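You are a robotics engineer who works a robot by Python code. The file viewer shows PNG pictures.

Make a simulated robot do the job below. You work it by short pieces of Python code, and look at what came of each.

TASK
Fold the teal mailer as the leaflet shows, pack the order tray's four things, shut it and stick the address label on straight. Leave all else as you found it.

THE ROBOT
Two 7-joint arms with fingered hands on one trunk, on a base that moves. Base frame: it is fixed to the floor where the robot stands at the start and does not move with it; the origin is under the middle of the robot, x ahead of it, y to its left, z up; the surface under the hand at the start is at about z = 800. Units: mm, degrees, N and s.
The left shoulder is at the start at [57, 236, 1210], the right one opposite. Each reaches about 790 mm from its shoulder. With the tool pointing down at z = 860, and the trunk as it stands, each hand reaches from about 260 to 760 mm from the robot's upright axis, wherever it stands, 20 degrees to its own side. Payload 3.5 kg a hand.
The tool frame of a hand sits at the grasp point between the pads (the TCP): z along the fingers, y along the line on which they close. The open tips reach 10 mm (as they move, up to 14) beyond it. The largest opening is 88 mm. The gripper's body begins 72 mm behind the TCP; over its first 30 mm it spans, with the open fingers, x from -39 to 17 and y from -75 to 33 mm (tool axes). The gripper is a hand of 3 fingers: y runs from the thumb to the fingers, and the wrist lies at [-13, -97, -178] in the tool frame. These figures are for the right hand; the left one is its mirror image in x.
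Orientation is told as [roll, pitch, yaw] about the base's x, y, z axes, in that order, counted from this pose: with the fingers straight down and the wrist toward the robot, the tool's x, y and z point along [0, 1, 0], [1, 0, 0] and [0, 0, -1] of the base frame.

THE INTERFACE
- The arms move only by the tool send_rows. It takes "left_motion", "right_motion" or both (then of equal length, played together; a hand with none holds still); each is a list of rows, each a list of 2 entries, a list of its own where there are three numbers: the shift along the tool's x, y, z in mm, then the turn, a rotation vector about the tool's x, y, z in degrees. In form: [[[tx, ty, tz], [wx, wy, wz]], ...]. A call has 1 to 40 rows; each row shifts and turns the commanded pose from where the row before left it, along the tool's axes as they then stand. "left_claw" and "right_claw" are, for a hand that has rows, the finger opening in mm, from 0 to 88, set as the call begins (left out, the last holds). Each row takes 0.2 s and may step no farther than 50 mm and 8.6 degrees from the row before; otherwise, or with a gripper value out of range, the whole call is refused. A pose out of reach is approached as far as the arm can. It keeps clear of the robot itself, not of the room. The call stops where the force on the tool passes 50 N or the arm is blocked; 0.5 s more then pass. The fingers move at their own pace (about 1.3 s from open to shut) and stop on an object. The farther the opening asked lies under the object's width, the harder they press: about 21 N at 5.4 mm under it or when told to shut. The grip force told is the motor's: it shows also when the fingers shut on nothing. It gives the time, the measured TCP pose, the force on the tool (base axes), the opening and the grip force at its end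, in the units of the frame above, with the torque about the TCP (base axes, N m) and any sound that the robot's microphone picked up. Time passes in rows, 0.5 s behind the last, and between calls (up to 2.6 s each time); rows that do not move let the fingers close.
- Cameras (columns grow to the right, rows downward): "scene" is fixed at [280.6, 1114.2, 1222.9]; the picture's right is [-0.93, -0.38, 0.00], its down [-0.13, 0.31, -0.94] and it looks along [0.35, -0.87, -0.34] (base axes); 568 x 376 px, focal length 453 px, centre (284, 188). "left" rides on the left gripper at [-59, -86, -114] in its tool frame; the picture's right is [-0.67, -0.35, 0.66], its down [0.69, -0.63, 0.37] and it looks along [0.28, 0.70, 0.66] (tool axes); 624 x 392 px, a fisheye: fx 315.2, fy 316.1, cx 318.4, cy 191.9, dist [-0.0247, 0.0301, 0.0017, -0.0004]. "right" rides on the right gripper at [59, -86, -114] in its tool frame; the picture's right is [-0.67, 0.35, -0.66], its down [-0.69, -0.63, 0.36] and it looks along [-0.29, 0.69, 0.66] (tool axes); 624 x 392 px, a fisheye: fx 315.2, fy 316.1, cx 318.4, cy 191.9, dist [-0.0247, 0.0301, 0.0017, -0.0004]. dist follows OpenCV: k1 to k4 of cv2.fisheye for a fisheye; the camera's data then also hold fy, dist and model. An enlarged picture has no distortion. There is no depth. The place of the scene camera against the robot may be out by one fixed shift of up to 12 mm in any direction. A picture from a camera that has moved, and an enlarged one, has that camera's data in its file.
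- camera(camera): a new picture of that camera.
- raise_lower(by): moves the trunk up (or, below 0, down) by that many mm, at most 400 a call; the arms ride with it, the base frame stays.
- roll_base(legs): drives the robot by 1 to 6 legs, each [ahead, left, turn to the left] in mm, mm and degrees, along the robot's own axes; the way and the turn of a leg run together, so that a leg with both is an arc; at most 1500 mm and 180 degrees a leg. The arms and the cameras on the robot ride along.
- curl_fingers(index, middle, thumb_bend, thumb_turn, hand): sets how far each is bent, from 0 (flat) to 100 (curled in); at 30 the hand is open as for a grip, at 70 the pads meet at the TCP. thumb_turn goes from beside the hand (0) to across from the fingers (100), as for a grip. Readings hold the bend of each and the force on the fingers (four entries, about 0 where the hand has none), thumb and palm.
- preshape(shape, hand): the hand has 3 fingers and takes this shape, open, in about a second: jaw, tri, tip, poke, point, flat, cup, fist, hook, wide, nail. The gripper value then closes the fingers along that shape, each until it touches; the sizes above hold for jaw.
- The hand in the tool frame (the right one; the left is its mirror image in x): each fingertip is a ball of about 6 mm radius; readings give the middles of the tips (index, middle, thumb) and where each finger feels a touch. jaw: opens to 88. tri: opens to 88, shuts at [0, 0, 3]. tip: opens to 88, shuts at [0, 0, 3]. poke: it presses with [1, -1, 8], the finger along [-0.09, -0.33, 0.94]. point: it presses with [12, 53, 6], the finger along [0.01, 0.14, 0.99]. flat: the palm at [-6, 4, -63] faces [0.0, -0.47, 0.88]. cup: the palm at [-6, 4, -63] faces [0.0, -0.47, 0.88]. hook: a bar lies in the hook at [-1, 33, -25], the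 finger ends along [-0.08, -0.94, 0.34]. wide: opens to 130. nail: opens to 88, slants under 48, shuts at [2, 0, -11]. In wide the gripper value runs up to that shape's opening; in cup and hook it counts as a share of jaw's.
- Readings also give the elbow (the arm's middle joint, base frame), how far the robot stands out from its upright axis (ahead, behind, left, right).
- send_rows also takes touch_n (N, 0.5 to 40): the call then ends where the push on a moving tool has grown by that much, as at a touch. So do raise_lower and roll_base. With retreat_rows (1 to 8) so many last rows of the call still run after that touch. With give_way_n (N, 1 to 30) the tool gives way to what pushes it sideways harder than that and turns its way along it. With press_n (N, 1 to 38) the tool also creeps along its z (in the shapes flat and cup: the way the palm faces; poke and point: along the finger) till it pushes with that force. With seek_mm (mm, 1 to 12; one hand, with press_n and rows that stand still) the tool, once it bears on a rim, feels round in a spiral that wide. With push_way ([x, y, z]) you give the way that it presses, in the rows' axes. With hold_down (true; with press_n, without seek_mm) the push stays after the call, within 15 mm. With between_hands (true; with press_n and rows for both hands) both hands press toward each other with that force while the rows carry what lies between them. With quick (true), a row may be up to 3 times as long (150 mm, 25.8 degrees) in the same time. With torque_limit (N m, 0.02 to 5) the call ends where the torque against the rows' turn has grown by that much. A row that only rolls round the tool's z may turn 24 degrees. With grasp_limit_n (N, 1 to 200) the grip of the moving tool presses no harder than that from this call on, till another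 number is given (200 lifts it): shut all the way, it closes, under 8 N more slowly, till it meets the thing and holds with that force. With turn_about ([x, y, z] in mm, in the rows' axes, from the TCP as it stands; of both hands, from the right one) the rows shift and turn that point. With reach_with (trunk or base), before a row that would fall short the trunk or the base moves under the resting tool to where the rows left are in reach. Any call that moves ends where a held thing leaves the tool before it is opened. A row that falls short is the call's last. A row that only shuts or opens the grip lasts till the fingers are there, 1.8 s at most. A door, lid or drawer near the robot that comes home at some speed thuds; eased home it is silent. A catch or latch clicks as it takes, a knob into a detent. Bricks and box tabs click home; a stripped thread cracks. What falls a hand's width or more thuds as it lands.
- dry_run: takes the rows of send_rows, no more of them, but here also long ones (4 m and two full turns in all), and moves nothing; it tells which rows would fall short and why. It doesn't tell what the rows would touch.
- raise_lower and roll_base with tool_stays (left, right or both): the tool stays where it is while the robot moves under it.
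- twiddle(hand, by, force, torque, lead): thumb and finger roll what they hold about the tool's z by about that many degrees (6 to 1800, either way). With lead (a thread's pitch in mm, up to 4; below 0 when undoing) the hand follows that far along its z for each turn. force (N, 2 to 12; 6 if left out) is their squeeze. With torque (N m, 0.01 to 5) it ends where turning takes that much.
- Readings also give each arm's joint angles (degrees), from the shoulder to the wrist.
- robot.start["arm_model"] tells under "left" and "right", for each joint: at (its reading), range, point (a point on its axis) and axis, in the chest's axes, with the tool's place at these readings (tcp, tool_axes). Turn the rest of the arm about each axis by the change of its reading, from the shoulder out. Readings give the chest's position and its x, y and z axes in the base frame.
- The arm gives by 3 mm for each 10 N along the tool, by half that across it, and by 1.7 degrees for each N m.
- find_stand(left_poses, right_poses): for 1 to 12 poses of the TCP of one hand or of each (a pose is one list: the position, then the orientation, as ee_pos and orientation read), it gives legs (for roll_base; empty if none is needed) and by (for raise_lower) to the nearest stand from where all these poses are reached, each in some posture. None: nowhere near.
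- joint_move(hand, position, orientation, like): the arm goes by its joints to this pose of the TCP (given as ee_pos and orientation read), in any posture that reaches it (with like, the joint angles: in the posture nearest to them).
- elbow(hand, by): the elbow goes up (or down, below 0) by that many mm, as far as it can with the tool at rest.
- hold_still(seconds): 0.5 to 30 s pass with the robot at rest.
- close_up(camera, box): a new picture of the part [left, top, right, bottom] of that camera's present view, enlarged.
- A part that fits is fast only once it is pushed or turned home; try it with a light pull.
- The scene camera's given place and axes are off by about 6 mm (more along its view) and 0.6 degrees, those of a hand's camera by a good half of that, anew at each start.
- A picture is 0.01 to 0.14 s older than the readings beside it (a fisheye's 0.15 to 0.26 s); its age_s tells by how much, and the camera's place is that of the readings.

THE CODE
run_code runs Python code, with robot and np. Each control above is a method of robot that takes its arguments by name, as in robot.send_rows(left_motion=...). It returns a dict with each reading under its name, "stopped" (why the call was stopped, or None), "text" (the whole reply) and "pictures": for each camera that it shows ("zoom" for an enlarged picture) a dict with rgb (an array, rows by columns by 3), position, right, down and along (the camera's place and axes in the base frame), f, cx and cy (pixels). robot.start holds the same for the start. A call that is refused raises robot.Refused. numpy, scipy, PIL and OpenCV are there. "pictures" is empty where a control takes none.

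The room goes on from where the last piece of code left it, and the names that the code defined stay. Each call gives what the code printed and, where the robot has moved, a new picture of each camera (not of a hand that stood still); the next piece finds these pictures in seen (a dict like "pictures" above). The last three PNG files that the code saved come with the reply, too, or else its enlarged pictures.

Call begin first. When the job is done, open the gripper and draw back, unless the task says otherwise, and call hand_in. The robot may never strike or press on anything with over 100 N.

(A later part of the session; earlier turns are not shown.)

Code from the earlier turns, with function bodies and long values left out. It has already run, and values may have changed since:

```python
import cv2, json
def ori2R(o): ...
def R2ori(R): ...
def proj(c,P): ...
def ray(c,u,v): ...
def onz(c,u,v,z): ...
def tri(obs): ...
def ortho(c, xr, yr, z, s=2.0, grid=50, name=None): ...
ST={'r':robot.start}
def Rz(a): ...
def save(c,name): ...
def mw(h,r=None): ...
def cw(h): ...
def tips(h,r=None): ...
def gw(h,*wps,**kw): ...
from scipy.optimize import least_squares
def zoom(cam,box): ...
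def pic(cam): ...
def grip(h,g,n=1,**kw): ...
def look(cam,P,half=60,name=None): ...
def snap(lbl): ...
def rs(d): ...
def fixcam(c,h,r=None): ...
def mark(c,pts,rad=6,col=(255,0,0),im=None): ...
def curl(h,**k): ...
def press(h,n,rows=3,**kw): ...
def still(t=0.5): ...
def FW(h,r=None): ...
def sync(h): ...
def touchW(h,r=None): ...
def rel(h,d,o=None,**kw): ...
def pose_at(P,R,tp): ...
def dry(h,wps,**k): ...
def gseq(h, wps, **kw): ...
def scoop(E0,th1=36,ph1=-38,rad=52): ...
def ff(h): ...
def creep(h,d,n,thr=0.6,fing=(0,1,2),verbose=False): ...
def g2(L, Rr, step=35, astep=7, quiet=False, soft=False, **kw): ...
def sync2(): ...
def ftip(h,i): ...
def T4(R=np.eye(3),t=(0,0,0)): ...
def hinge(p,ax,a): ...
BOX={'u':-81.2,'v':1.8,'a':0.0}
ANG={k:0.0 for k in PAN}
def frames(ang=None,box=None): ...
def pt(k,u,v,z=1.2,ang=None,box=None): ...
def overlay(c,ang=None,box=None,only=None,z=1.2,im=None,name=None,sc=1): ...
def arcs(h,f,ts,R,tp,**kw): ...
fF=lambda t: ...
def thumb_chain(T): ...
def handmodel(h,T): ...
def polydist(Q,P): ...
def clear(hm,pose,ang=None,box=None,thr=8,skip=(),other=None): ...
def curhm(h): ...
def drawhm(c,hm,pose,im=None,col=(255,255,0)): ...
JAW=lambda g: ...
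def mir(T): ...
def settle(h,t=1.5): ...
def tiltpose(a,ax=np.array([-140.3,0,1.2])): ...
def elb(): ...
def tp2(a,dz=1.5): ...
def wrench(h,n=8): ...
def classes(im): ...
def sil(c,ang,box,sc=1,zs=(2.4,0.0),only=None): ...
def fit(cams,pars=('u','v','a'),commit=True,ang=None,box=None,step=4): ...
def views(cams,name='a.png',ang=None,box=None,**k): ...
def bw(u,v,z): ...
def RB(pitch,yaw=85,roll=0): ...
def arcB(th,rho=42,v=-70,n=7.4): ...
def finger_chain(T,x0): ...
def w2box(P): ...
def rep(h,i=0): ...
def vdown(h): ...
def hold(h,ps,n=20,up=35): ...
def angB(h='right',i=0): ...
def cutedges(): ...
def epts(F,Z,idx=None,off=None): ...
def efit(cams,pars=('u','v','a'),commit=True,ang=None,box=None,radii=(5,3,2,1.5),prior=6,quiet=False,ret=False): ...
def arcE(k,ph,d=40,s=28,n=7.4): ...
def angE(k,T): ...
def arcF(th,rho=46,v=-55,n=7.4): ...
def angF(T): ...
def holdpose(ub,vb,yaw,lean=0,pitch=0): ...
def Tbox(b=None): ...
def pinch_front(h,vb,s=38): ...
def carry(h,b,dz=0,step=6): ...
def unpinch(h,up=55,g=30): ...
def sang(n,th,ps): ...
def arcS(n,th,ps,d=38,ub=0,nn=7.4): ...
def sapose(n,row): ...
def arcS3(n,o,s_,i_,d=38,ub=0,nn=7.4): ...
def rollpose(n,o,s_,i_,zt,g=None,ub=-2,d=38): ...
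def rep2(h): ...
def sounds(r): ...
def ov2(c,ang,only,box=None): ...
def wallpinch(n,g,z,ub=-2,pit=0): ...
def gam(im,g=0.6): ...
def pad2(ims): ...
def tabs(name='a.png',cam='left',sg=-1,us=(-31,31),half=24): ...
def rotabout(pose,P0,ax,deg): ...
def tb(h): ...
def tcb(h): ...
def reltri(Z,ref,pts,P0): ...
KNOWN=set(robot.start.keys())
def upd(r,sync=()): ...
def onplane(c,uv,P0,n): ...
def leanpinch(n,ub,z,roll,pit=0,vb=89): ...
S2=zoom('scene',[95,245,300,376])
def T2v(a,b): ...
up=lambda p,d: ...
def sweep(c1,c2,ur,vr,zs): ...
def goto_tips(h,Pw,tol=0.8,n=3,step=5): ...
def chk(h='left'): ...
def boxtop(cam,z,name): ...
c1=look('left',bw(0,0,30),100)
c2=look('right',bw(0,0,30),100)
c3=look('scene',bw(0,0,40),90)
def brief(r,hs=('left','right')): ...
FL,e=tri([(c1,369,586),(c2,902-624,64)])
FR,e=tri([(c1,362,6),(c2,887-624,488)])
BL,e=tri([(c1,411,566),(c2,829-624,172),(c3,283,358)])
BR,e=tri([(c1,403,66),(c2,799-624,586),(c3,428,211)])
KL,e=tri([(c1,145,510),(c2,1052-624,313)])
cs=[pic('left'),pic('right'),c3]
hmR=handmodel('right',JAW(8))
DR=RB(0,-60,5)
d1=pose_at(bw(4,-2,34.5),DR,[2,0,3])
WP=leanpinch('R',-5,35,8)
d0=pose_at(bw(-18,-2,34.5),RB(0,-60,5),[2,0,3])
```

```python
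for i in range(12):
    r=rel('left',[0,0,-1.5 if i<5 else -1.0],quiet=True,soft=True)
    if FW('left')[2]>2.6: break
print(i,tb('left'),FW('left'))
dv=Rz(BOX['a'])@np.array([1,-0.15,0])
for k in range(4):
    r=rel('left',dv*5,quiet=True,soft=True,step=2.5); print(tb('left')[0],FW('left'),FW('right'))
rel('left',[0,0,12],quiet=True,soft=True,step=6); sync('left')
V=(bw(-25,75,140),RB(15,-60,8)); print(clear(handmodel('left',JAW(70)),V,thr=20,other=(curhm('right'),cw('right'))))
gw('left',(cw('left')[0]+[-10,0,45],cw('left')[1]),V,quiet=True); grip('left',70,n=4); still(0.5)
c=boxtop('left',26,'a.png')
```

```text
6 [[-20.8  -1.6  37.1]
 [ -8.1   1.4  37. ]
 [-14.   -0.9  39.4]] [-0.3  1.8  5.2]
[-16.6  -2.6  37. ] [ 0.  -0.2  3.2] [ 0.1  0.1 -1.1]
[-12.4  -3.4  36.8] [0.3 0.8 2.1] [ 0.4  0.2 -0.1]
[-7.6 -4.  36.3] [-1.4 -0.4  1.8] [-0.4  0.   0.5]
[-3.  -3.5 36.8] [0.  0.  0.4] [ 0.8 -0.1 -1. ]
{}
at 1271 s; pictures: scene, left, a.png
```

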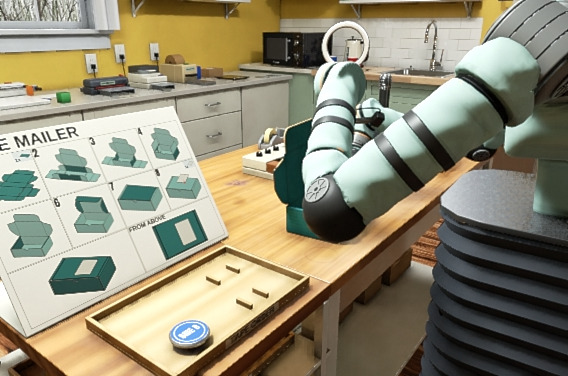

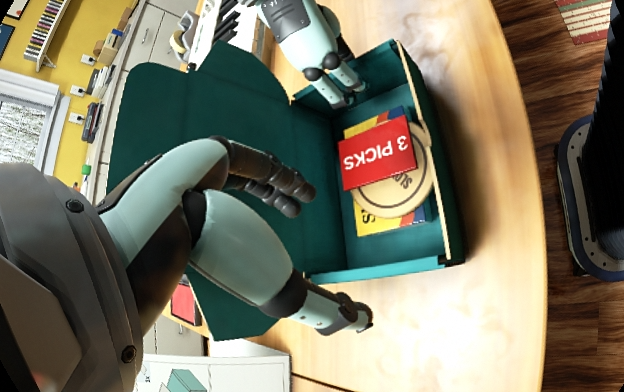

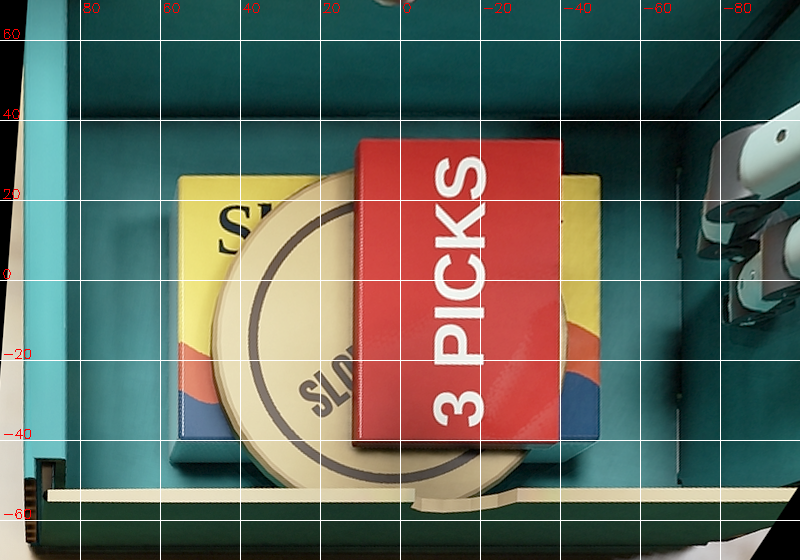

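```python
def drag(ub,vb,ztop,d,yaw=-60,n=3.0):
    R=RB(0,yaw,3); d0=pose_at(bw(ub,vb,ztop+6),R,[2,0,3]); d1=(d0[0]+Rz(BOX['a'])@np.r_[d,0],R)
    cc=[clear(handmodel('left',JAW(0)),p,thr=6,other=(curhm('right'),cw('right'))) for p in (d0,d1,up(d0,45))]
    if any(cc): print('NOT CLEAR',cc); return
    sync('left'); gw('left',up(d0,50),up(d0,6),quiet=True,step=15,touch_n=4)
    for i in range(12):
        r=rel('left',[0,0,-1.2],quiet=True,soft=True)
        if FW('left')[2]>n: break
    print(i,tb('left')[0],FW('left'))
    m=int(np.ceil(np.linalg.norm(d)/5))
    for k in range(m):
        r=rel('left',Rz(BOX['a'])@np.r_[d,0]/m+[0,0,-0.5 if FW('left')[2]<2.5 else 0],quiet=True,soft=True,step=2.5); print(tb('left')[0],FW('left'))
    rel('left',[0,0,12],quiet=True,soft=True,step=6); sync('left'); rel('left',[-5,0,40],quiet=True,step=20)
grip('left',0,n=6,grasp_limit_n=15)
drag(-18,29,25.5,np.array([19,0.]))
gw('left',V,quiet=True); grip('left',70,n=4); still(0.5)
c=boxtop('left',27,'a.png')
```

```text
7 [-24.8  27.4  33.3] [0.8 0.4 4.8]
[-22.2  29.6  33.8] [-1.6  0.3  6.4]
[-15.9  27.4  35. ] [-1.9 -0.1  3.7]
[-10.3  27.1  33.3] [-0.5 -0.1  3.9]
[-5.5 28.9 34.1] [-0.8  0.6  3.4]
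at 1293 s; pictures: scene, a.png
```

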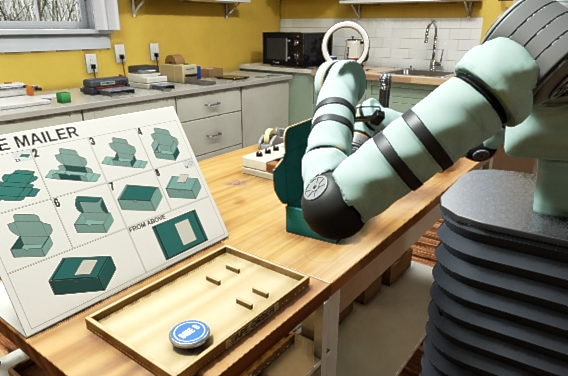

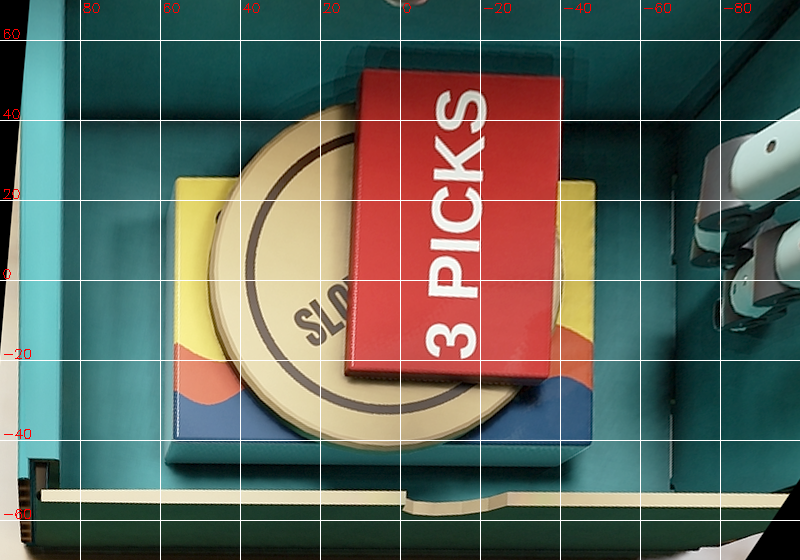

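```python
grip('left',0,n=6,grasp_limit_n=15)
drag(8,-10,30.5,np.array([-5,-11.]),yaw=-45)
gw('left',V,quiet=True); grip('left',70,n=4); still(0.5)
c=boxtop('left',29,'a.png')
BD=np.array([-80.8,493.0]); RBd=ori2R([0,0,-60]); gp=pose_at([*BD,16],RBd,[0.8,0,3])
gw('left',([-90,230,130],[0,0,-60]),up(gp,45),quiet=True,claw=68,grasp_limit_n=7); settle('left',1)
z=look('left',[*BD,20],45); o=ortho(z,(-130,-30),(440,545),z=21,s=5,grid=10,name='b.png')
z1=look('scene',[*BD,18],30); save(z1,'c.png')
```

```text
NOT CLEAR [{}, {'idx-other': 4.8, 'palm-other': 3.1}, {}]
left [[-5.3, 39.4, 4.5], [9.6, 40.6, 2.7], [0.0, -40.6, 3.3]] [39.0, 39.0, 38.0, 99.0] 69.3
at 1304 s; pictures: scene, left, a.png, b.png, c.png
```

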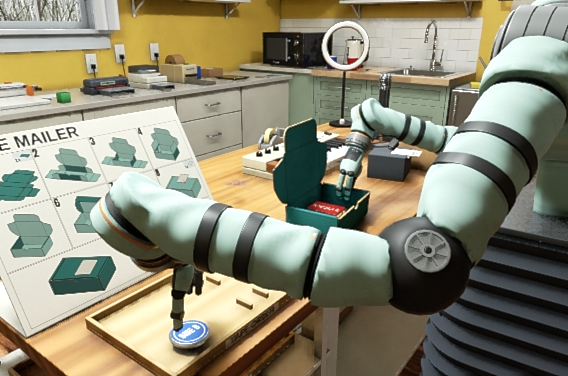

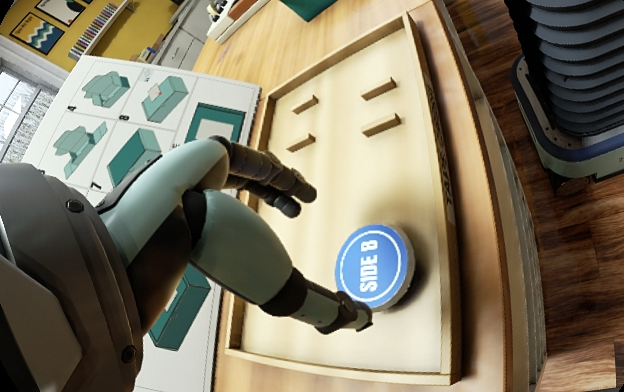

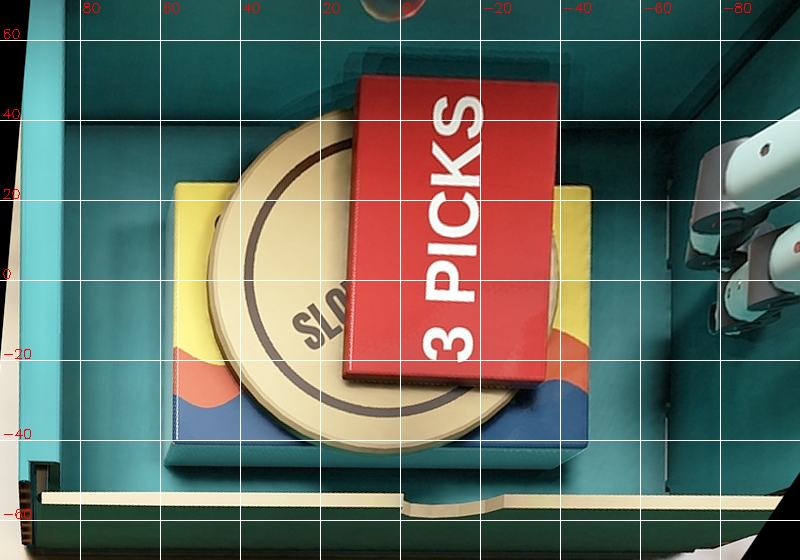

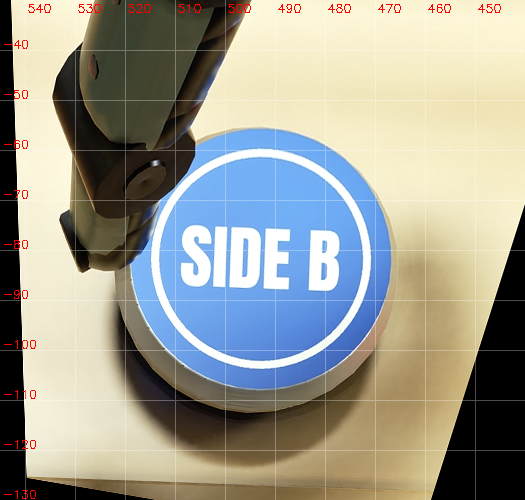

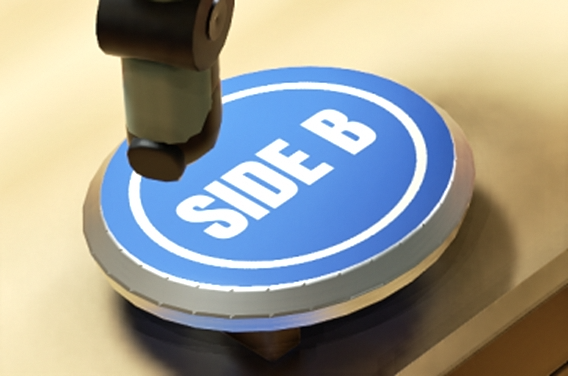

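```python
def drag(h,ub,vb,ztop,d,yaw,n=2.5):
    o='left' if h=='right' else 'right'
    R=RB(0,yaw,3); d0=pose_at(bw(ub,vb,ztop+6),R,[2 if h=='left' else -2,0,3]); d1=(d0[0]+Rz(BOX['a'])@np.r_[d,0],R)
    cc=[clear(handmodel(h,JAW(0)),p,thr=8,other=(curhm(o),cw(o))) for p in (d0,d1,up(d0,45))]
    if any(cc): print('NOT CLEAR',cc); return
    sync(h); gw(h,up(d0,50),quiet=True); sync(h); gw(h,up(d0,6),quiet=True,step=15,touch_n=4)
    for i in range(12):
        r=rel(h,[0,0,-1.2],quiet=True,soft=True)
        if FW(h)[2]>n: break
    print(i,tb(h)[0],FW(h))
    m=int(np.ceil(np.linalg.norm(d)/5))
    for k in range(m):
        r=rel(h,Rz(BOX['a'])@np.r_[d,0]/m+[0,0,-0.5 if FW(h)[2]<2.5 else 0],quiet=True,soft=True,step=2.5); print(tb(h)[0],FW(h))
    rel(h,[0,0,12],quiet=True,soft=True,step=6); sync(h); rel(h,[-5,0,40],quiet=True,step=20)
grip('right',30,n=4); sync('right'); rel('right',[-6,0,60],quiet=True,step=15); grip('right',0,n=5,grasp_limit_n=15)
drag('right',8,-12,30.5,np.array([-5,-12.]),50)
VR=(bw(-25,-75,140),RB(15,60,8)); gw('right',VR,quiet=True); grip('right',70,n=4); still(0.5)
efit([pic('right'),look('scene',bw(0,0,80),130)],('u','v','a','B','lid'),prior=3,radii=(3,2,1.5))
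c=boxtop('right',29,'a.png')
```

```text
4 [ 4.6 -8.2 37.8] [0.7 0.4 4.6]
[ -1.  -11.   36.8] [0.3 0.5 3.1]
[ -1.7 -14.1  36.2] [0.6 1.2 2.6]
[ -3.9 -18.9  36.1] [0.6 0.5 1.8]
efit {'u': '-33.7~0.2', 'v': '10.8~0.2', 'a': '5.1~0.1', 'B': '85.1~0.3', 'lid': '0.8~0.4'} n 176 med 0.45
at 1327 s; pictures: scene, right, a.png
```

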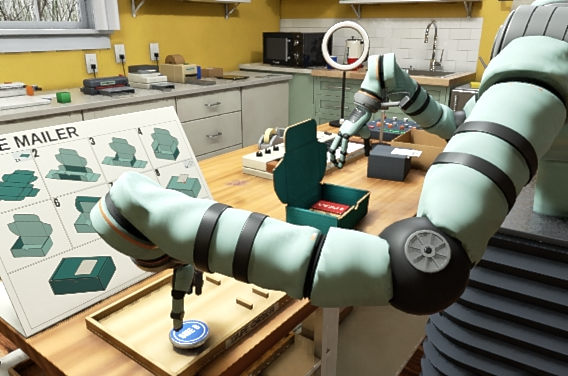

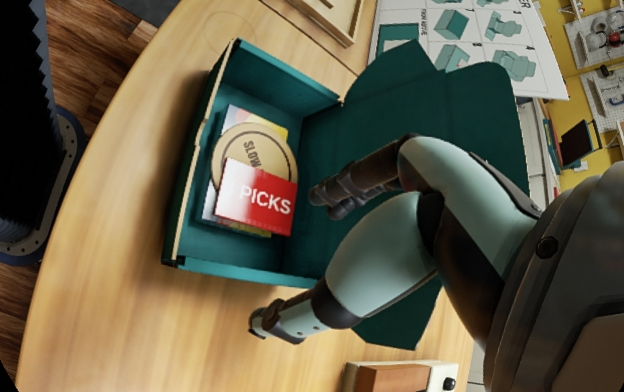

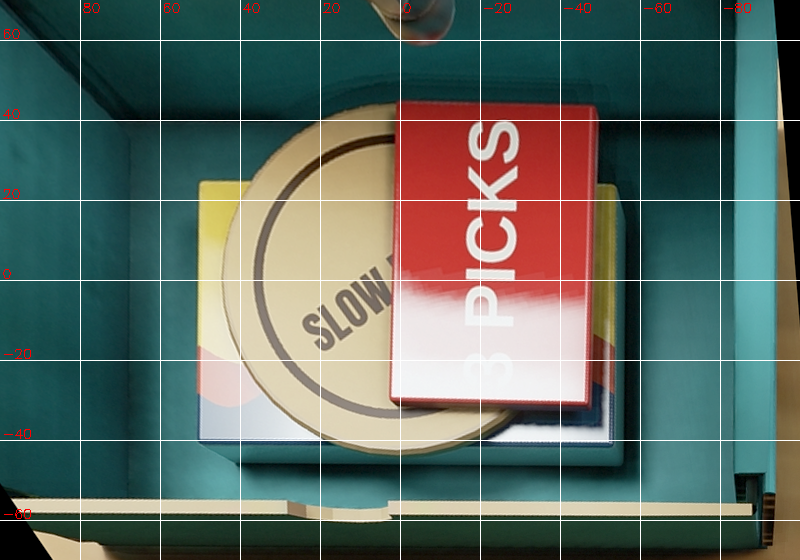

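```python
gw('right',([-100,-200,130],[0,0,65]),quiet=True)
goto_tips('left',[-81.7,492.8,30],n=1,step=10); goto_tips('left',[-81.7,492.8,15.0])
r=grip('left',0,n=7,grasp_limit_n=6); brief(r,('left',)); print(r['left_fingertips'],r['left_touch'],r['left_bend'])
rel('left',[0,0,6],step=3,quiet=True)
for k in range(3):
    r=still(2); print(r['left_finger_gap'],r['left_fingertips'],r.get('left_touch'),r['left_bend'],ff('left'))
z1=look('scene',[-82,493,24],35); save(z1,'a.png')
```

```text
tips [ -68.1  455.1   29.9  -54.6  461.4   31.7 -103.2  527.1   30.7] [0.  0.1 0. ] [0.2 0.3 0. ]
tips [ -67.6  455.    14.2  -54.1  461.3   16.  -102.8  527.    15. ] [0.  0.1 0. ] [ 0.6 -0.1  0.2]
t=1336.8 l: p=[-82.3 491.9  18.3] o=[  0.2  -0.3 -60.2] F=[-0.   0.1  0.1] gap=35.5 ff=[1.9, 1.8, 0.0, 0.0, 3.3, 0.0] touch=[[-74.7, 474.1, 15.8], [-67.8, 477.8, 15.6], [-94.9, 509.0, 15.9]]
[[-5.3, 23.2, 2.3], [10.5, 21.5, 3.2], [-0.7, -25.1, 2.0]] [[-2.2, 19.2, 2.6], [5.6, 19.4, 2.8], [-2.4, -21.1, 2.3]] [55.0, 55.0, 53.0, 100.0]
27.0 [[-4.6, 19.6, 2.7], [9.1, 17.2, 2.9], [0.0, -19.3, 1.7]] [[-1.6, 20.1, 9.2], None, None] [58.0, 60.0, 57.0, 100.0] [1.  0.2 0.1]
27.0 [[-4.6, 19.6, 2.7], [9.1, 17.2, 2.9], [0.0, -19.3, 1.7]] [[-2.8, 20.4, 8.5], None, None] [58.0, 60.0, 57.0, 100.0] [0.8 0.  0.1]
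27.0 [[-4.6, 19.6, 2.7], [9.1, 17.2, 2.9], [0.0, -19.3, 1.7]] [[-1.7, 19.8, 9.6], None, None] [58.0, 60.0, 57.0, 100.0] [1.  0.  0.1]
at 1344 s; pictures: scene, right, left, a.png
```

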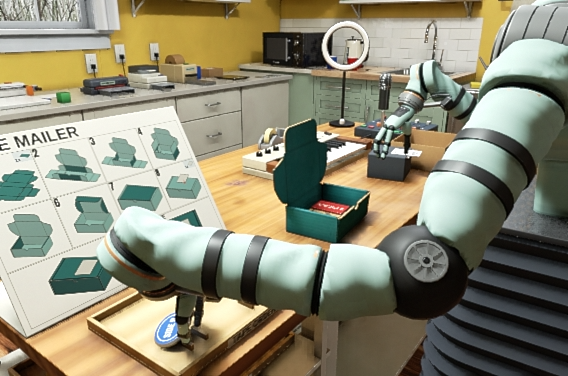

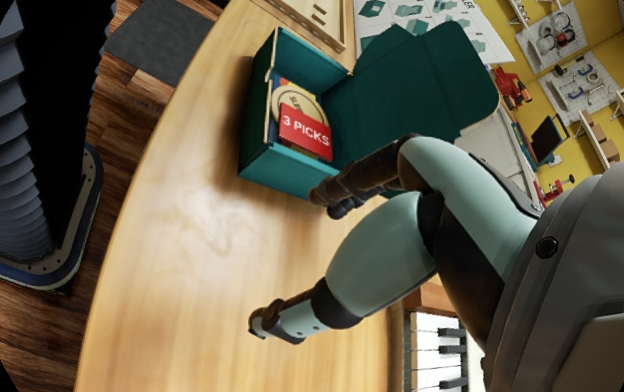

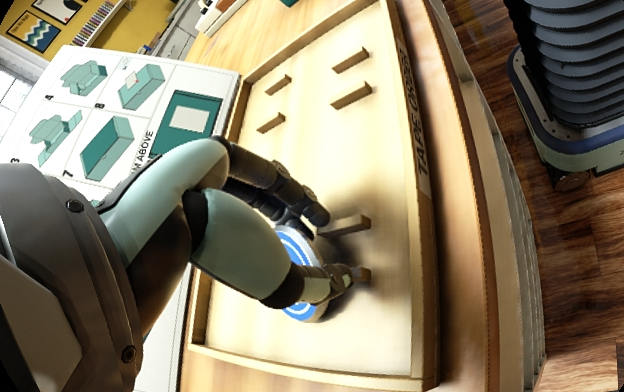

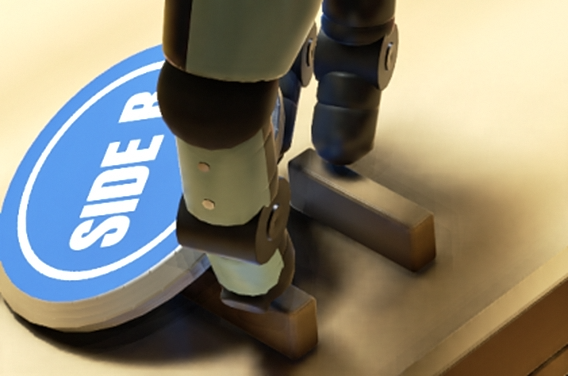

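```python
sync('left'); rel('left',[-4,-3,10],quiet=True,step=4,soft=True); rel('left',[0,0,40],quiet=True,step=12); grip('left',70,n=3); sync('left')
gw('left',([-30,480,150],[0,15,-10]),quiet=True); still(0.5)
Tc=zoom('left',[290,60,600,370]); A1=look('left',[-55,510,12],50); A2=look('scene',[-55,510,12],40)
ortho(Tc,(-150,90),(250,580),z=19.5,s=3.2,grid=20,name='a.png'); save(A1,'b.png'); save(A2,'c.png')
```

```text
t=1345.1 STOP=stopped in row 3 (left hand): the held thing left the tool; the commanded pose is now the measured one l: p=[-81.9 491.2  29.4] o=[  0.2  -0.3 -60.2] F=[-0.5 -0.   0.5] gap=16.4 ff=[0.0, 0.0, 0.1, 0.0, 0.1, 0.0]
at 1351 s; pictures: scene, left, a.png, b.png, c.png
```

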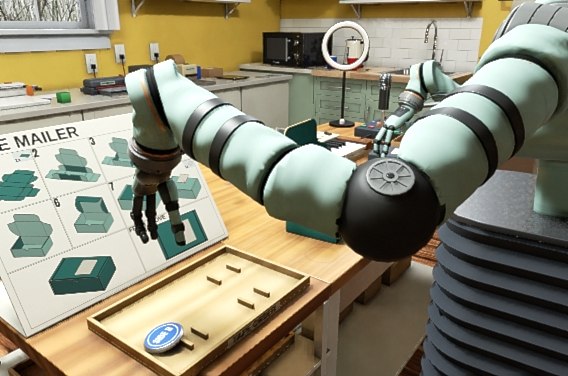

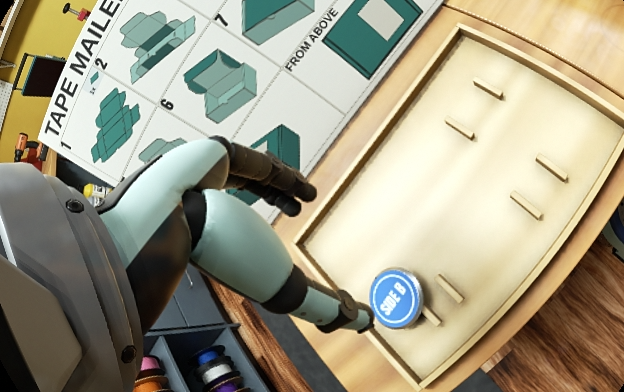

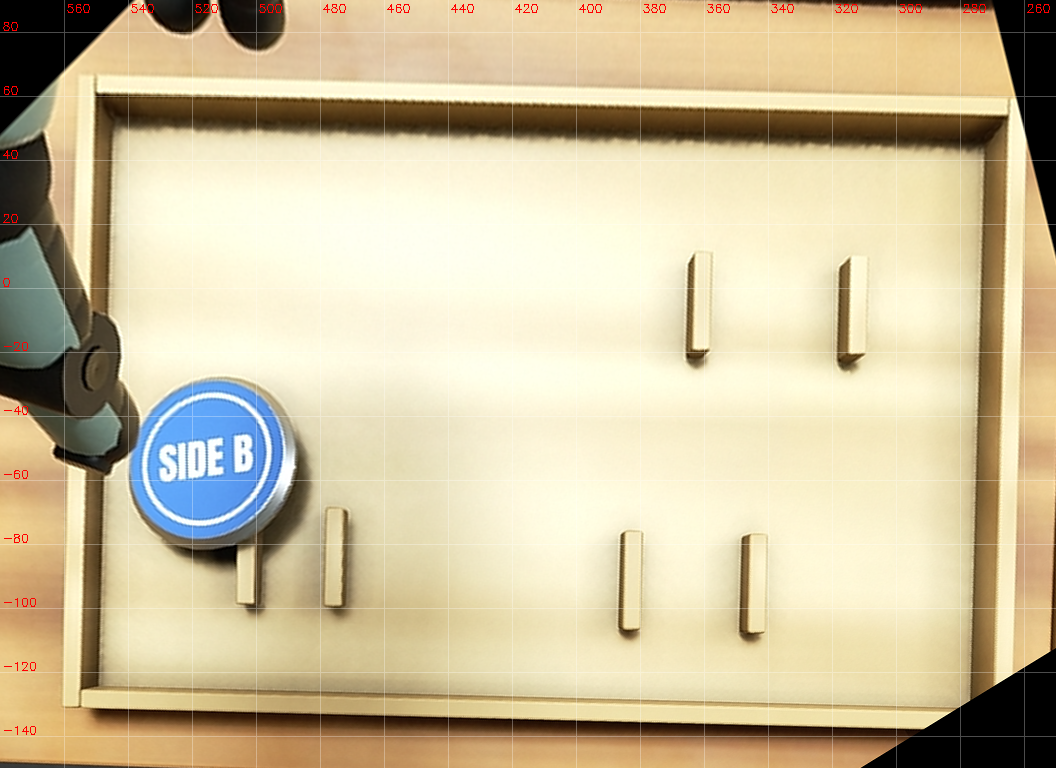

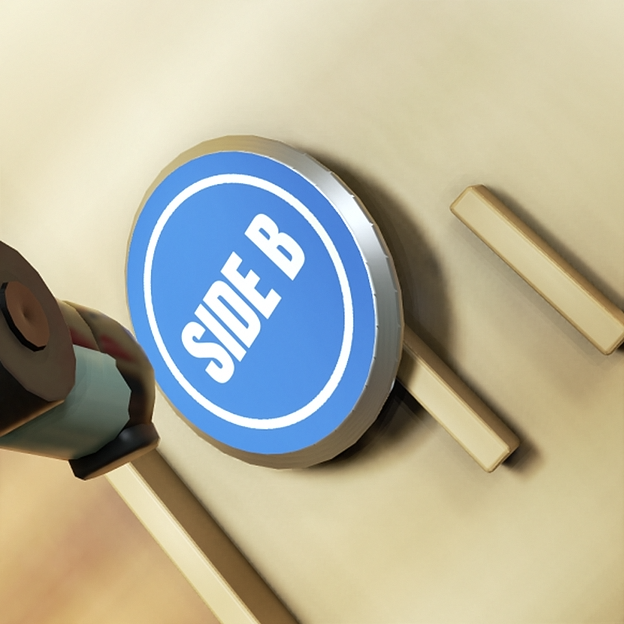

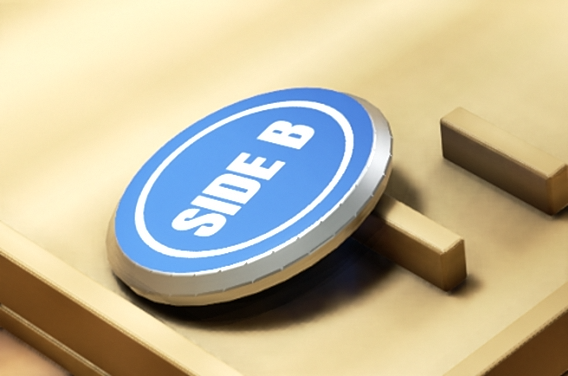

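```python
def ringpts(c):
    im=c['rgb'].astype(int); blue=((im[...,2]-im[...,0])>45)&(im[...,2]>120)
    n,lab,st,_=cv2.connectedComponentsWithStats(blue.astype(np.uint8)); i=np.argsort(-st[1:,4])[:2]+1
    out=[]
    for j in i:
        cn,_=cv2.findContours((lab==j).astype(np.uint8),cv2.RETR_EXTERNAL,cv2.CHAIN_APPROX_NONE); out.append((cv2.contourArea(cn[0]),cn[0][:,0].astype(float)+.5))
    return min(out,key=lambda x:x[0])[1][::4]
def fitring(cs,x0):
    Ps=[ringpts(c) for c in cs]
    def res(x):
        n=np.array([x[3],x[4],1.]); n/=np.linalg.norm(n); o=[]
        for c,P in zip(cs,Ps):
            d=np.array([ray(c,*p) for p in P]); t=((x[:3]-c['position'])@n)/(d@n); X=c['position']+t[:,None]*d
            o.append(np.linalg.norm(X-x[:3],axis=1)-x[5])
        return np.concatenate(o)
    s=least_squares(res,x0,loss='soft_l1',f_scale=0.5); n=np.array([*s.x[3:5],1]); n/=np.linalg.norm(n)
    print('centre',s.x[:3],'normal',np.round(n,3).tolist(),'tilt',round(np.degrees(np.arccos(n[2])),1),'r',round(s.x[5],1),'rms',round(s.fun.std(),2)); return s.x[:3],n
Cb,nb=fitring([A1,A2],[-54,517,16,0.2,0.2,20.5])
C0,n0=fitring([z,S2],[-81,493,21,0,0,20.5])
print('rail top',tri([(A1,492,471),(A2,444,257)]),'rail bottom',onz(A2,446,293,5))
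r1=tri([(A1,610,352),(A2,549,177)]); print(r1)
```

```text
centre [-52.7 516.1  18.6] normal [0.159, 0.167, 0.973] tilt 13.4 r 20.1 rms 0.63
centre [-82.6 512.3  44. ] normal [-0.674, 0.738, 0.0] tilt 90.0 r 34.7 rms 11.85
rail top (array([-98. , 507.6,  14.2]), [np.float64(0.9), np.float64(0.9)]) rail bottom [-96.3 507.5   5. ]
(array([-98.5, 479.4,  15.1]), [np.float64(0.9), np.float64(0.9)])
at 1351 s; pictures: none, as the robot has not moved
```

```python
Cc=Cb-4.7*nb; y=np.cross(nb,[0,0,1.]); y/=np.linalg.norm(y); y*=np.sign(y[0]); zt=-nb; Rg=np.c_[np.cross(y,zt),y,zt]; print(Cc,R2ori(Rg))
gp=pose_at(Cc,Rg,[1.5,0,3])
sync('left'); gw('left',up(gp,40),quiet=True,claw=65,grasp_limit_n=4); settle('left',1)
A3=look('left',Cb,45); C3,n3=fitring([A3,A2],[*Cb,0.16,0.17,20.1]); 
T=np.array(ST['r']['left_fingertips']); print(tips('left'))
o=ortho(A3,(-110,0),(460,570),z=16,s=5,grid=10,name='b.png')
```

```text
[-53.4 515.3  14. ] [-13.4   0.  -43.5]
left [[-5.3, 37.2, 3.8], [8.4, 38.9, 3.2], [-0.5, -39.1, 3.2]] [41.0, 40.0, 39.0, 99.0] 67.4
centre [-56.2 518.5  22.1] normal [0.213, 0.127, 0.969] tilt 14.4 r 22.1 rms 1.93
[[-31.1 485.8  52.7]
 [-20.5 494.3  50.1]
 [-82.9 542.   52. ]]
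at 1354 s; pictures: scene, left, b.png
```

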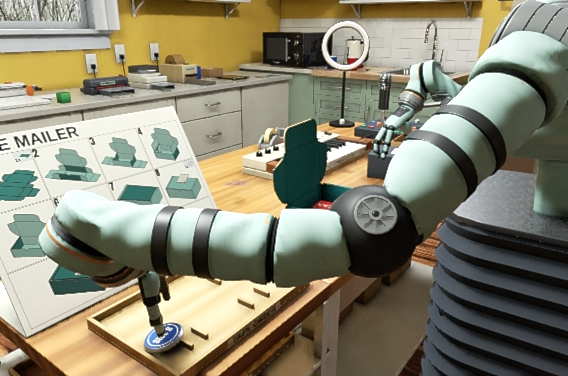

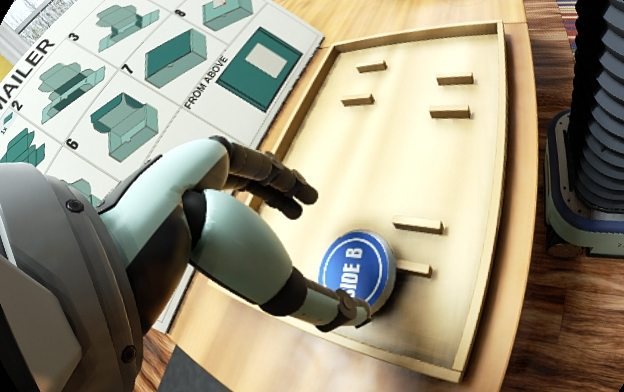

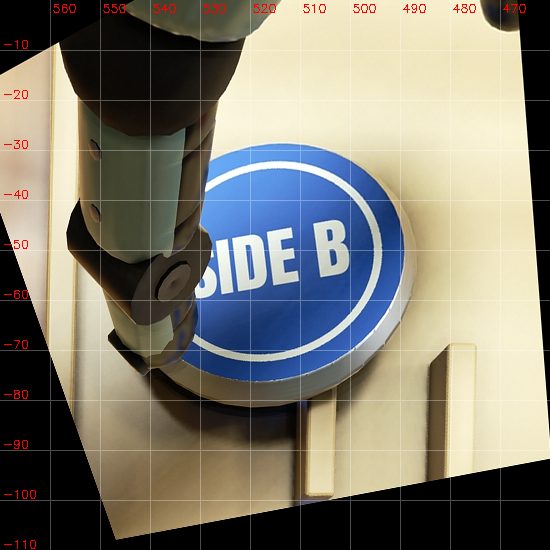

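```python
goto_tips('left',Cc+1.2*y+[0,0,14],n=2,step=8)
for i in range(16):
    r=rel('left',[0,0,-2.0 if i<4 else -0.8],quiet=True,soft=True)
    print(i,tips('left')[:,2],ff('left'),FW('left'))
    if ff('left').max()>0.6 or FW('left')[2]>2: break
print(touchW('left'))
z1=look('scene',Cb,35); save(z1,'a.png')
```

```text
tips [-29.  484.2  30.  -18.5 492.7  27.4 -80.8 540.4  29.3] [0.  0.1 0. ] [-0.3  0.3  0. ]
0 [28.5 25.9 27.8] [0. 0. 0.] [-0.9 -0.  -0.1]
1 [25.2 22.6 24.5] [0. 0. 0.] [ 1.  -0.8  0.1]
2 [23.  20.4 22.3] [0. 0. 0.] [ 0.1 -0.3  0. ]
3 [20.7 18.1 20. ] [0. 0. 0.] [0.  0.3 0.7]
4 [20.2 17.6 19.5] [0. 0. 0.] [ 0.1 -0.2  0.5]
5 [19.8 17.2 19.1] [0.1 0.  0.1] [-0.8 -0.6  0.4]
6 [18.9 16.3 18.2] [0.1 0.1 0.1] [-0.3  0.9 -0.4]
7 [19.  16.4 18.3] [0.1 0.  0. ] [-0.5  0.6 -0.5]
8 [17.4 14.8 16.7] [0.1 0.1 0.1] [-0.4  0.   0.7]
9 [17.4 14.8 16.7] [0.  0.2 0. ] [-0.8  0.2  0.1]
10 [17.1 14.5 16.3] [0.  1.8 0.1] [0.6 0.2 0.7]
[None, [-17.2, 492.8, 6.9], None]
at 1362 s; pictures: scene, left, a.png
```

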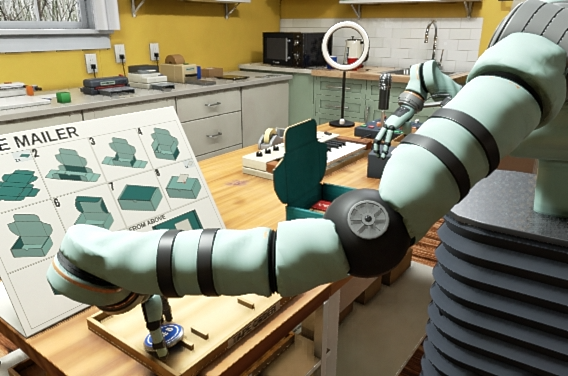

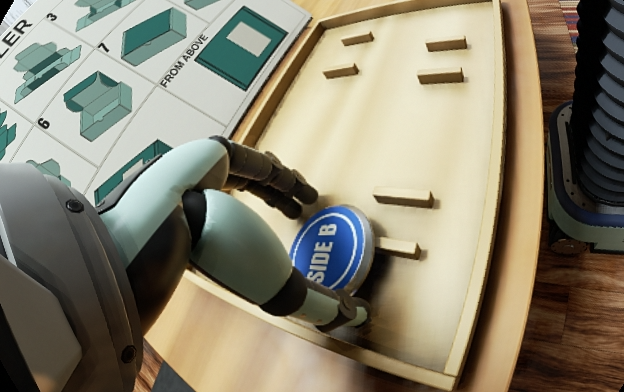

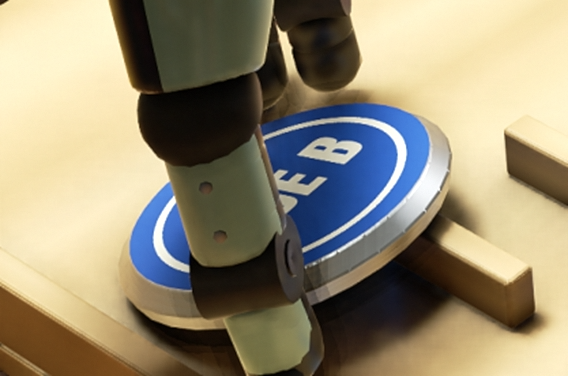

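```python
r=grip('left',51,n=8,grasp_limit_n=4); brief(r,('left',)); print(r['left_fingertips'],r.get('left_touch'),r['left_bend'])
r=still(1); print(r['left_finger_gap'],r['left_fingertips'],r.get('left_touch'),ff('left'))
z1=look('scene',Cb,35); save(z1,'a.png'); z2=look('left',Cb,45); save(z2,'b.png')
```

```text
t=1364.3 STOP=stopped in row 7 (left hand): the held thing left the tool; the commanded pose is now the measured one l: p=[-51.5 514.2  19.1] o=[-13.4  -0.2 -43.7] F=[ 0.3 -0.5  1.9] gap=50.6 ff=[0.1, 2.5, 0.0, 0.0, 0.0, 0.0] touch=[None, [-22.5, 501.2, 7.1], None]
[[-5.9, 30.9, 4.9], [8.8, 30.2, 2.7], [0.0, -31.9, 4.0]] [None, [13.2, 29.9, 9.3], None] [47.0, 48.0, 47.0, 100.0]
51.5 [[-5.9, 30.9, 4.9], [10.1, 31.6, 4.0], [0.0, -31.9, 4.0]] [None, [12.1, 30.7, 10.5], None] [0.1 2.5 0.1]
at 1365 s; pictures: scene, left, a.png, b.png
```

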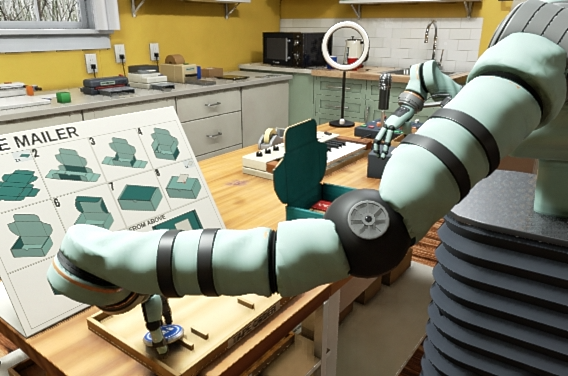

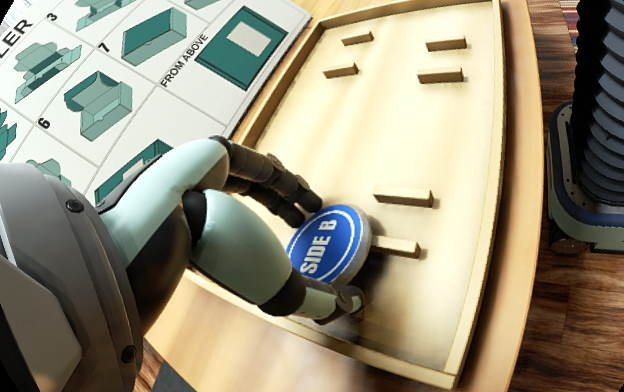

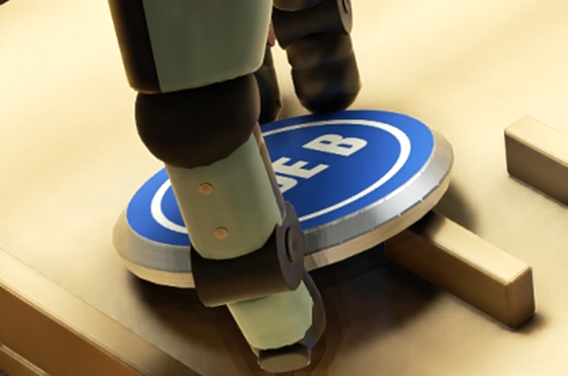

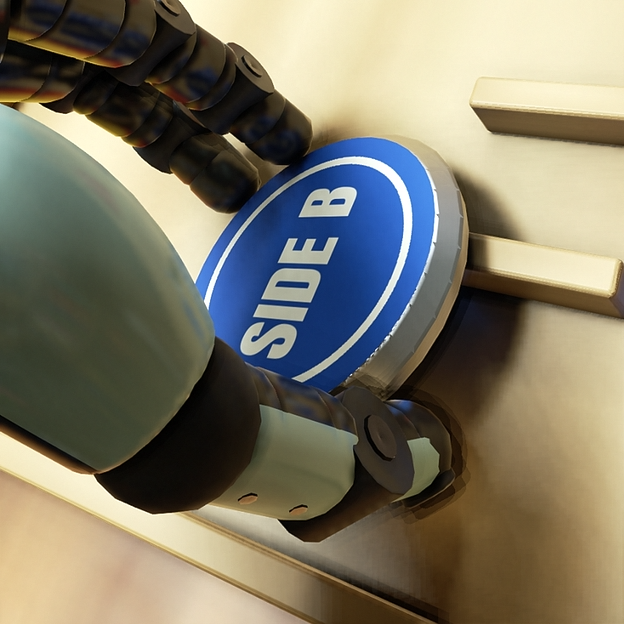

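```python
def fitpts(obs,x0,r=None):
    def res(x):
        n=np.array([x[3],x[4],1.]); n/=np.linalg.norm(n); o=[]
        for c,P in obs:
            d=np.array([ray(c,*p) for p in P]); t=((x[:3]-c['position'])@n)/(d@n); X=c['position']+t[:,None]*d
            o.append(np.linalg.norm(X-x[:3],axis=1)-(r or x[5]))
        return np.concatenate(o+[[1e-3*(x[5]-20)]])
    s=least_squares(res,x0,loss='cauchy',f_scale=0.5); n=np.array([*s.x[3:5],1]); n/=np.linalg.norm(n)
    print('centre',s.x[:3],'normal',np.round(n,3).tolist(),'tilt',round(np.degrees(np.arccos(n[2])),1),'r',round(s.x[5],1),'med',round(np.median(np.abs(s.fun)),2)); return s.x[:3],n
def whitering(c):
    im=c['rgb'].astype(int); blue=((im[...,2]-im[...,0])>40)&(im[...,2]>70)
    near=cv2.morphologyEx(blue.astype(np.uint8),cv2.MORPH_CLOSE,np.ones((17,17),np.uint8))>0
    w=(near&~blue&(im.min(-1)>110)).astype(np.uint8); n,lab,st,_=cv2.connectedComponentsWithStats(w)
    keep=[j for j in range(1,n) if max(st[j,2],st[j,3])>75 and st[j,4]<0.3*st[j,2]*st[j,3]]
    P=np.argwhere(np.isin(lab,keep))[:,::-1]+.5; return P[::max(1,len(P)//150)]
print('before'); Cb0,nb0=fitpts([(c,whitering(c)) for c in (A1,A2)],[*Cb,.16,.17,21])
print('now'); Cb1,nb1=fitpts([(c,whitering(c)) for c in (z1,z2)],[*Cb,.16,.17,21])
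print(tips('left'))
ims=[]
for c in (z1,z2):
    im=np.ascontiguousarray(gam(c['rgb'],0.7))
    for T in tips('left'):
        uv=proj(c,T); rr=6*c['f']/np.linalg.norm(T-c['position']); cv2.circle(im,tuple(int(x) for x in uv),int(rr),(255,0,0),1)
    ims.append(im)
save(pad2(ims),'a.png')
```

```text
before
centre [-52.3 516.4  18.3] normal [0.159, 0.167, 0.973] tilt 13.3 r 21.1 med 0.58
now
centre [-49.6 513.6  19.6] normal [0.241, -0.102, 0.965] tilt 15.2 r 20.7 med 0.35
[[-34.1 487.7  15.7]
 [-22.7 498.6  12.9]
 [-75.4 535.4  15. ]]
at 1365 s; pictures: a.png
```

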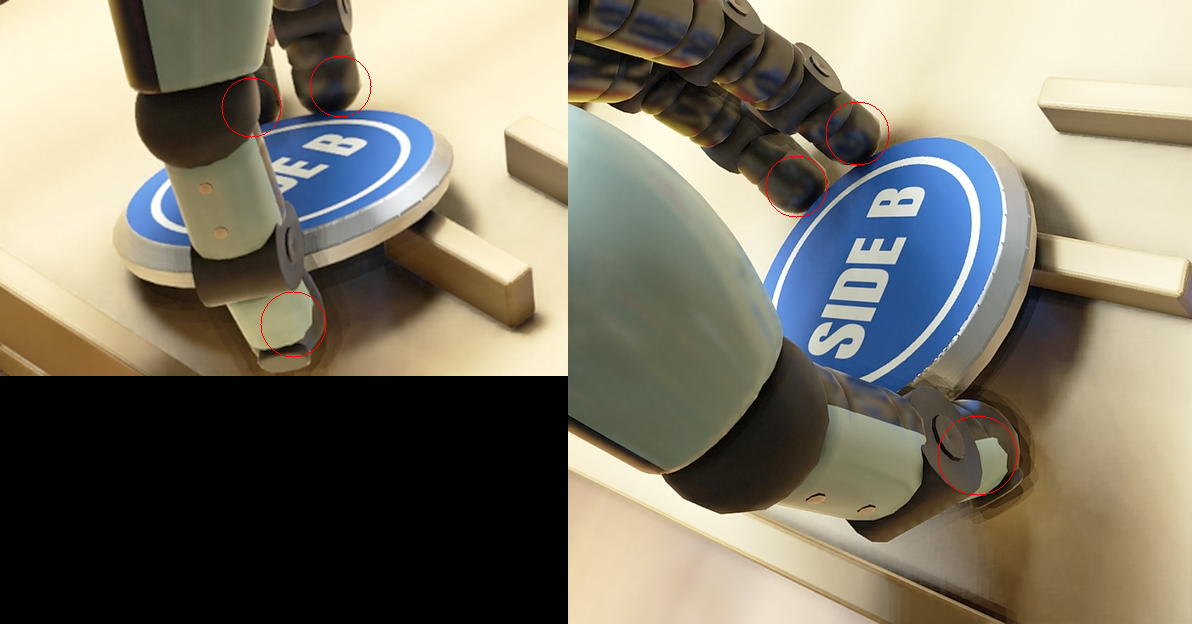

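```python
sync('left'); r=grip('left',64,n=6); brief(r,('left',)); sync('left')
rel('left',[0,0,35],quiet=True,step=7,soft=True); sync('left')
VB=([-40,490,110],[0,15,-10]); gw('left',VB,quiet=True); still(0.5)
def badge(x0,show=True):
    a=look('left',x0[:3],45); b=look('scene',x0[:3],40)
    C,n=fitpts([(c,whitering(c)) for c in (a,b)],[*x0,21],r=21)
    if show: save(pad2([a['rgb'],b['rgb']]),'a.png')
    return C,n,a,b
Cb,nb,a,b=badge([-52,516,18.5,.16,.17])
o=ortho(a,(-130,-10),(450,570),z=14.8,s=5,grid=10,name='b.png')
```

```text
t=1367.5 l: p=[-51.3 514.   19. ] o=[-13.4  -0.2 -43.7] F=[-0.3  0.2  2.2] gap=65.1 ff=[0.0, 1.4, 0.0, 0.0, 0.0, 0.0] touch=[None, [-16.1, 494.9, 6.6], None]
centre [-50.4 514.8  18.8] normal [0.215, 0.062, 0.975] tilt 12.9 r 20.0 med 0.58
at 1372 s; pictures: scene, left, a.png, b.png
```

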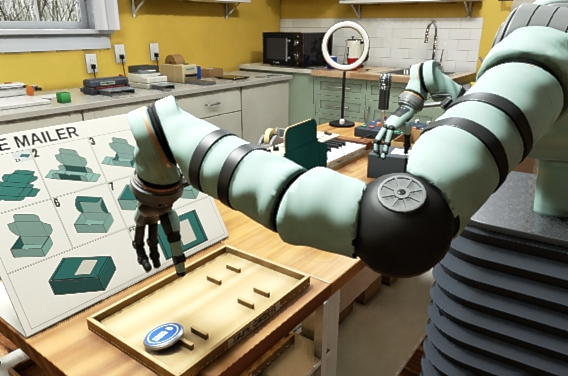

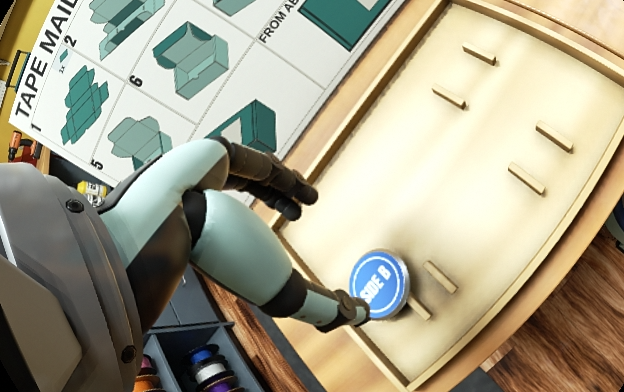

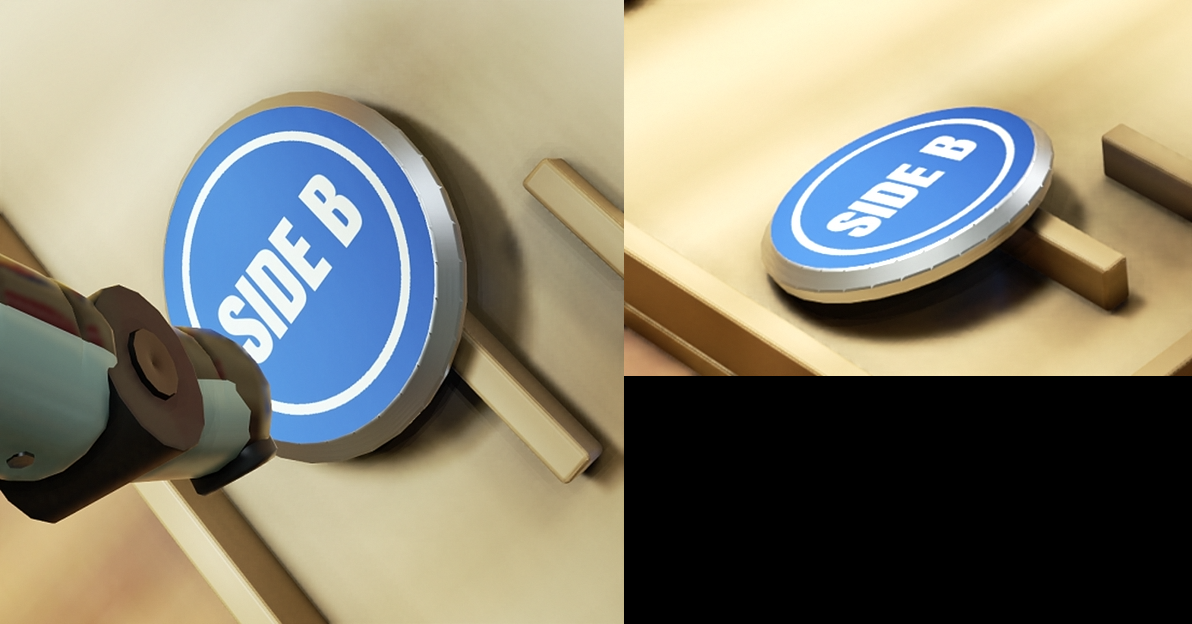

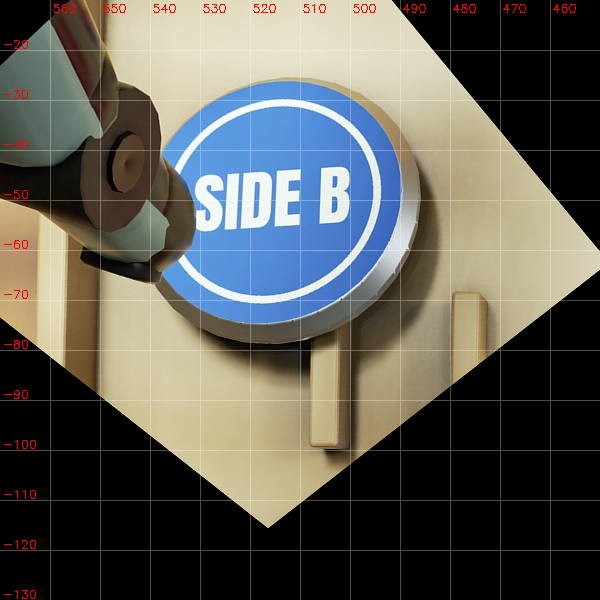

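```python
grip('left',10,n=6,grasp_limit_n=10); settle('left',1)
T=np.array(ST['r']['left_fingertips']); midT=(T[0]+T[2])/2; dv_=T[0]-T[2]; off=np.degrees(np.arctan2(-dv_[0],dv_[1])); half=np.linalg.norm(dv_[:2])/2; print(midT,off,half)
def fork(c,th,z=15.5,stand=0):
    e=np.array([np.cos(np.radians(th)),np.sin(np.radians(th))]); d=np.sqrt(33.5**2-half**2)+stand
    return pose_at([*(np.asarray(c[:2])+d*e),z],ori2R([0,0,th-90+off]),midT)
f0=fork(Cb,27,stand=4); print([(f0[0]+f0[1]@t).round(1) for t in T])
gw('left',up(f0,40),quiet=True); sync('left'); gw('left',up(f0,10),quiet=True,step=10); still(0.5); print(tips('left'))
for i in range(16):
    r=rel('left',[0,0,-2.0 if i<3 else -0.8],quiet=True,soft=True)
    if ff('left').max()>0.6 or FW('left')[2]>1.6: break
print(i,tips('left'),ff('left'),FW('left'),touchW('left'))
z1=look('scene',Cb,45); z2=look('left',Cb,50); save(pad2([z2['rgb'],z1['rgb']]),'a.png')
```

```text
left [[-4.5, 10.4, 3.4], [10.3, 11.1, 3.1], [-0.5, -11.6, 2.9]] [65.0, 65.0, 66.0, 100.0] 7.9
[-2.5 -0.6  3.1] 10.304846468766033 11.180339887498949
[array([-13.6, 520.9,  15.2]), array([ -1.4, 529.4,  15.6]), array([-23.8, 540.9,  15.7])]
[[-11.9 522.4  24.3]
 [  0.2 530.8  24.6]
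 [-22.1 542.3  24.8]]
10 [[-12.7 520.2  13. ]
 [ -0.5 528.6  13.3]
 [-22.8 540.1  13.5]] [0.3 0.1 0.7] [0.3 0.2 0. ] [None, None, [-26.1, 541.4, 6.2]]
at 1385 s; pictures: scene, left, a.png
```

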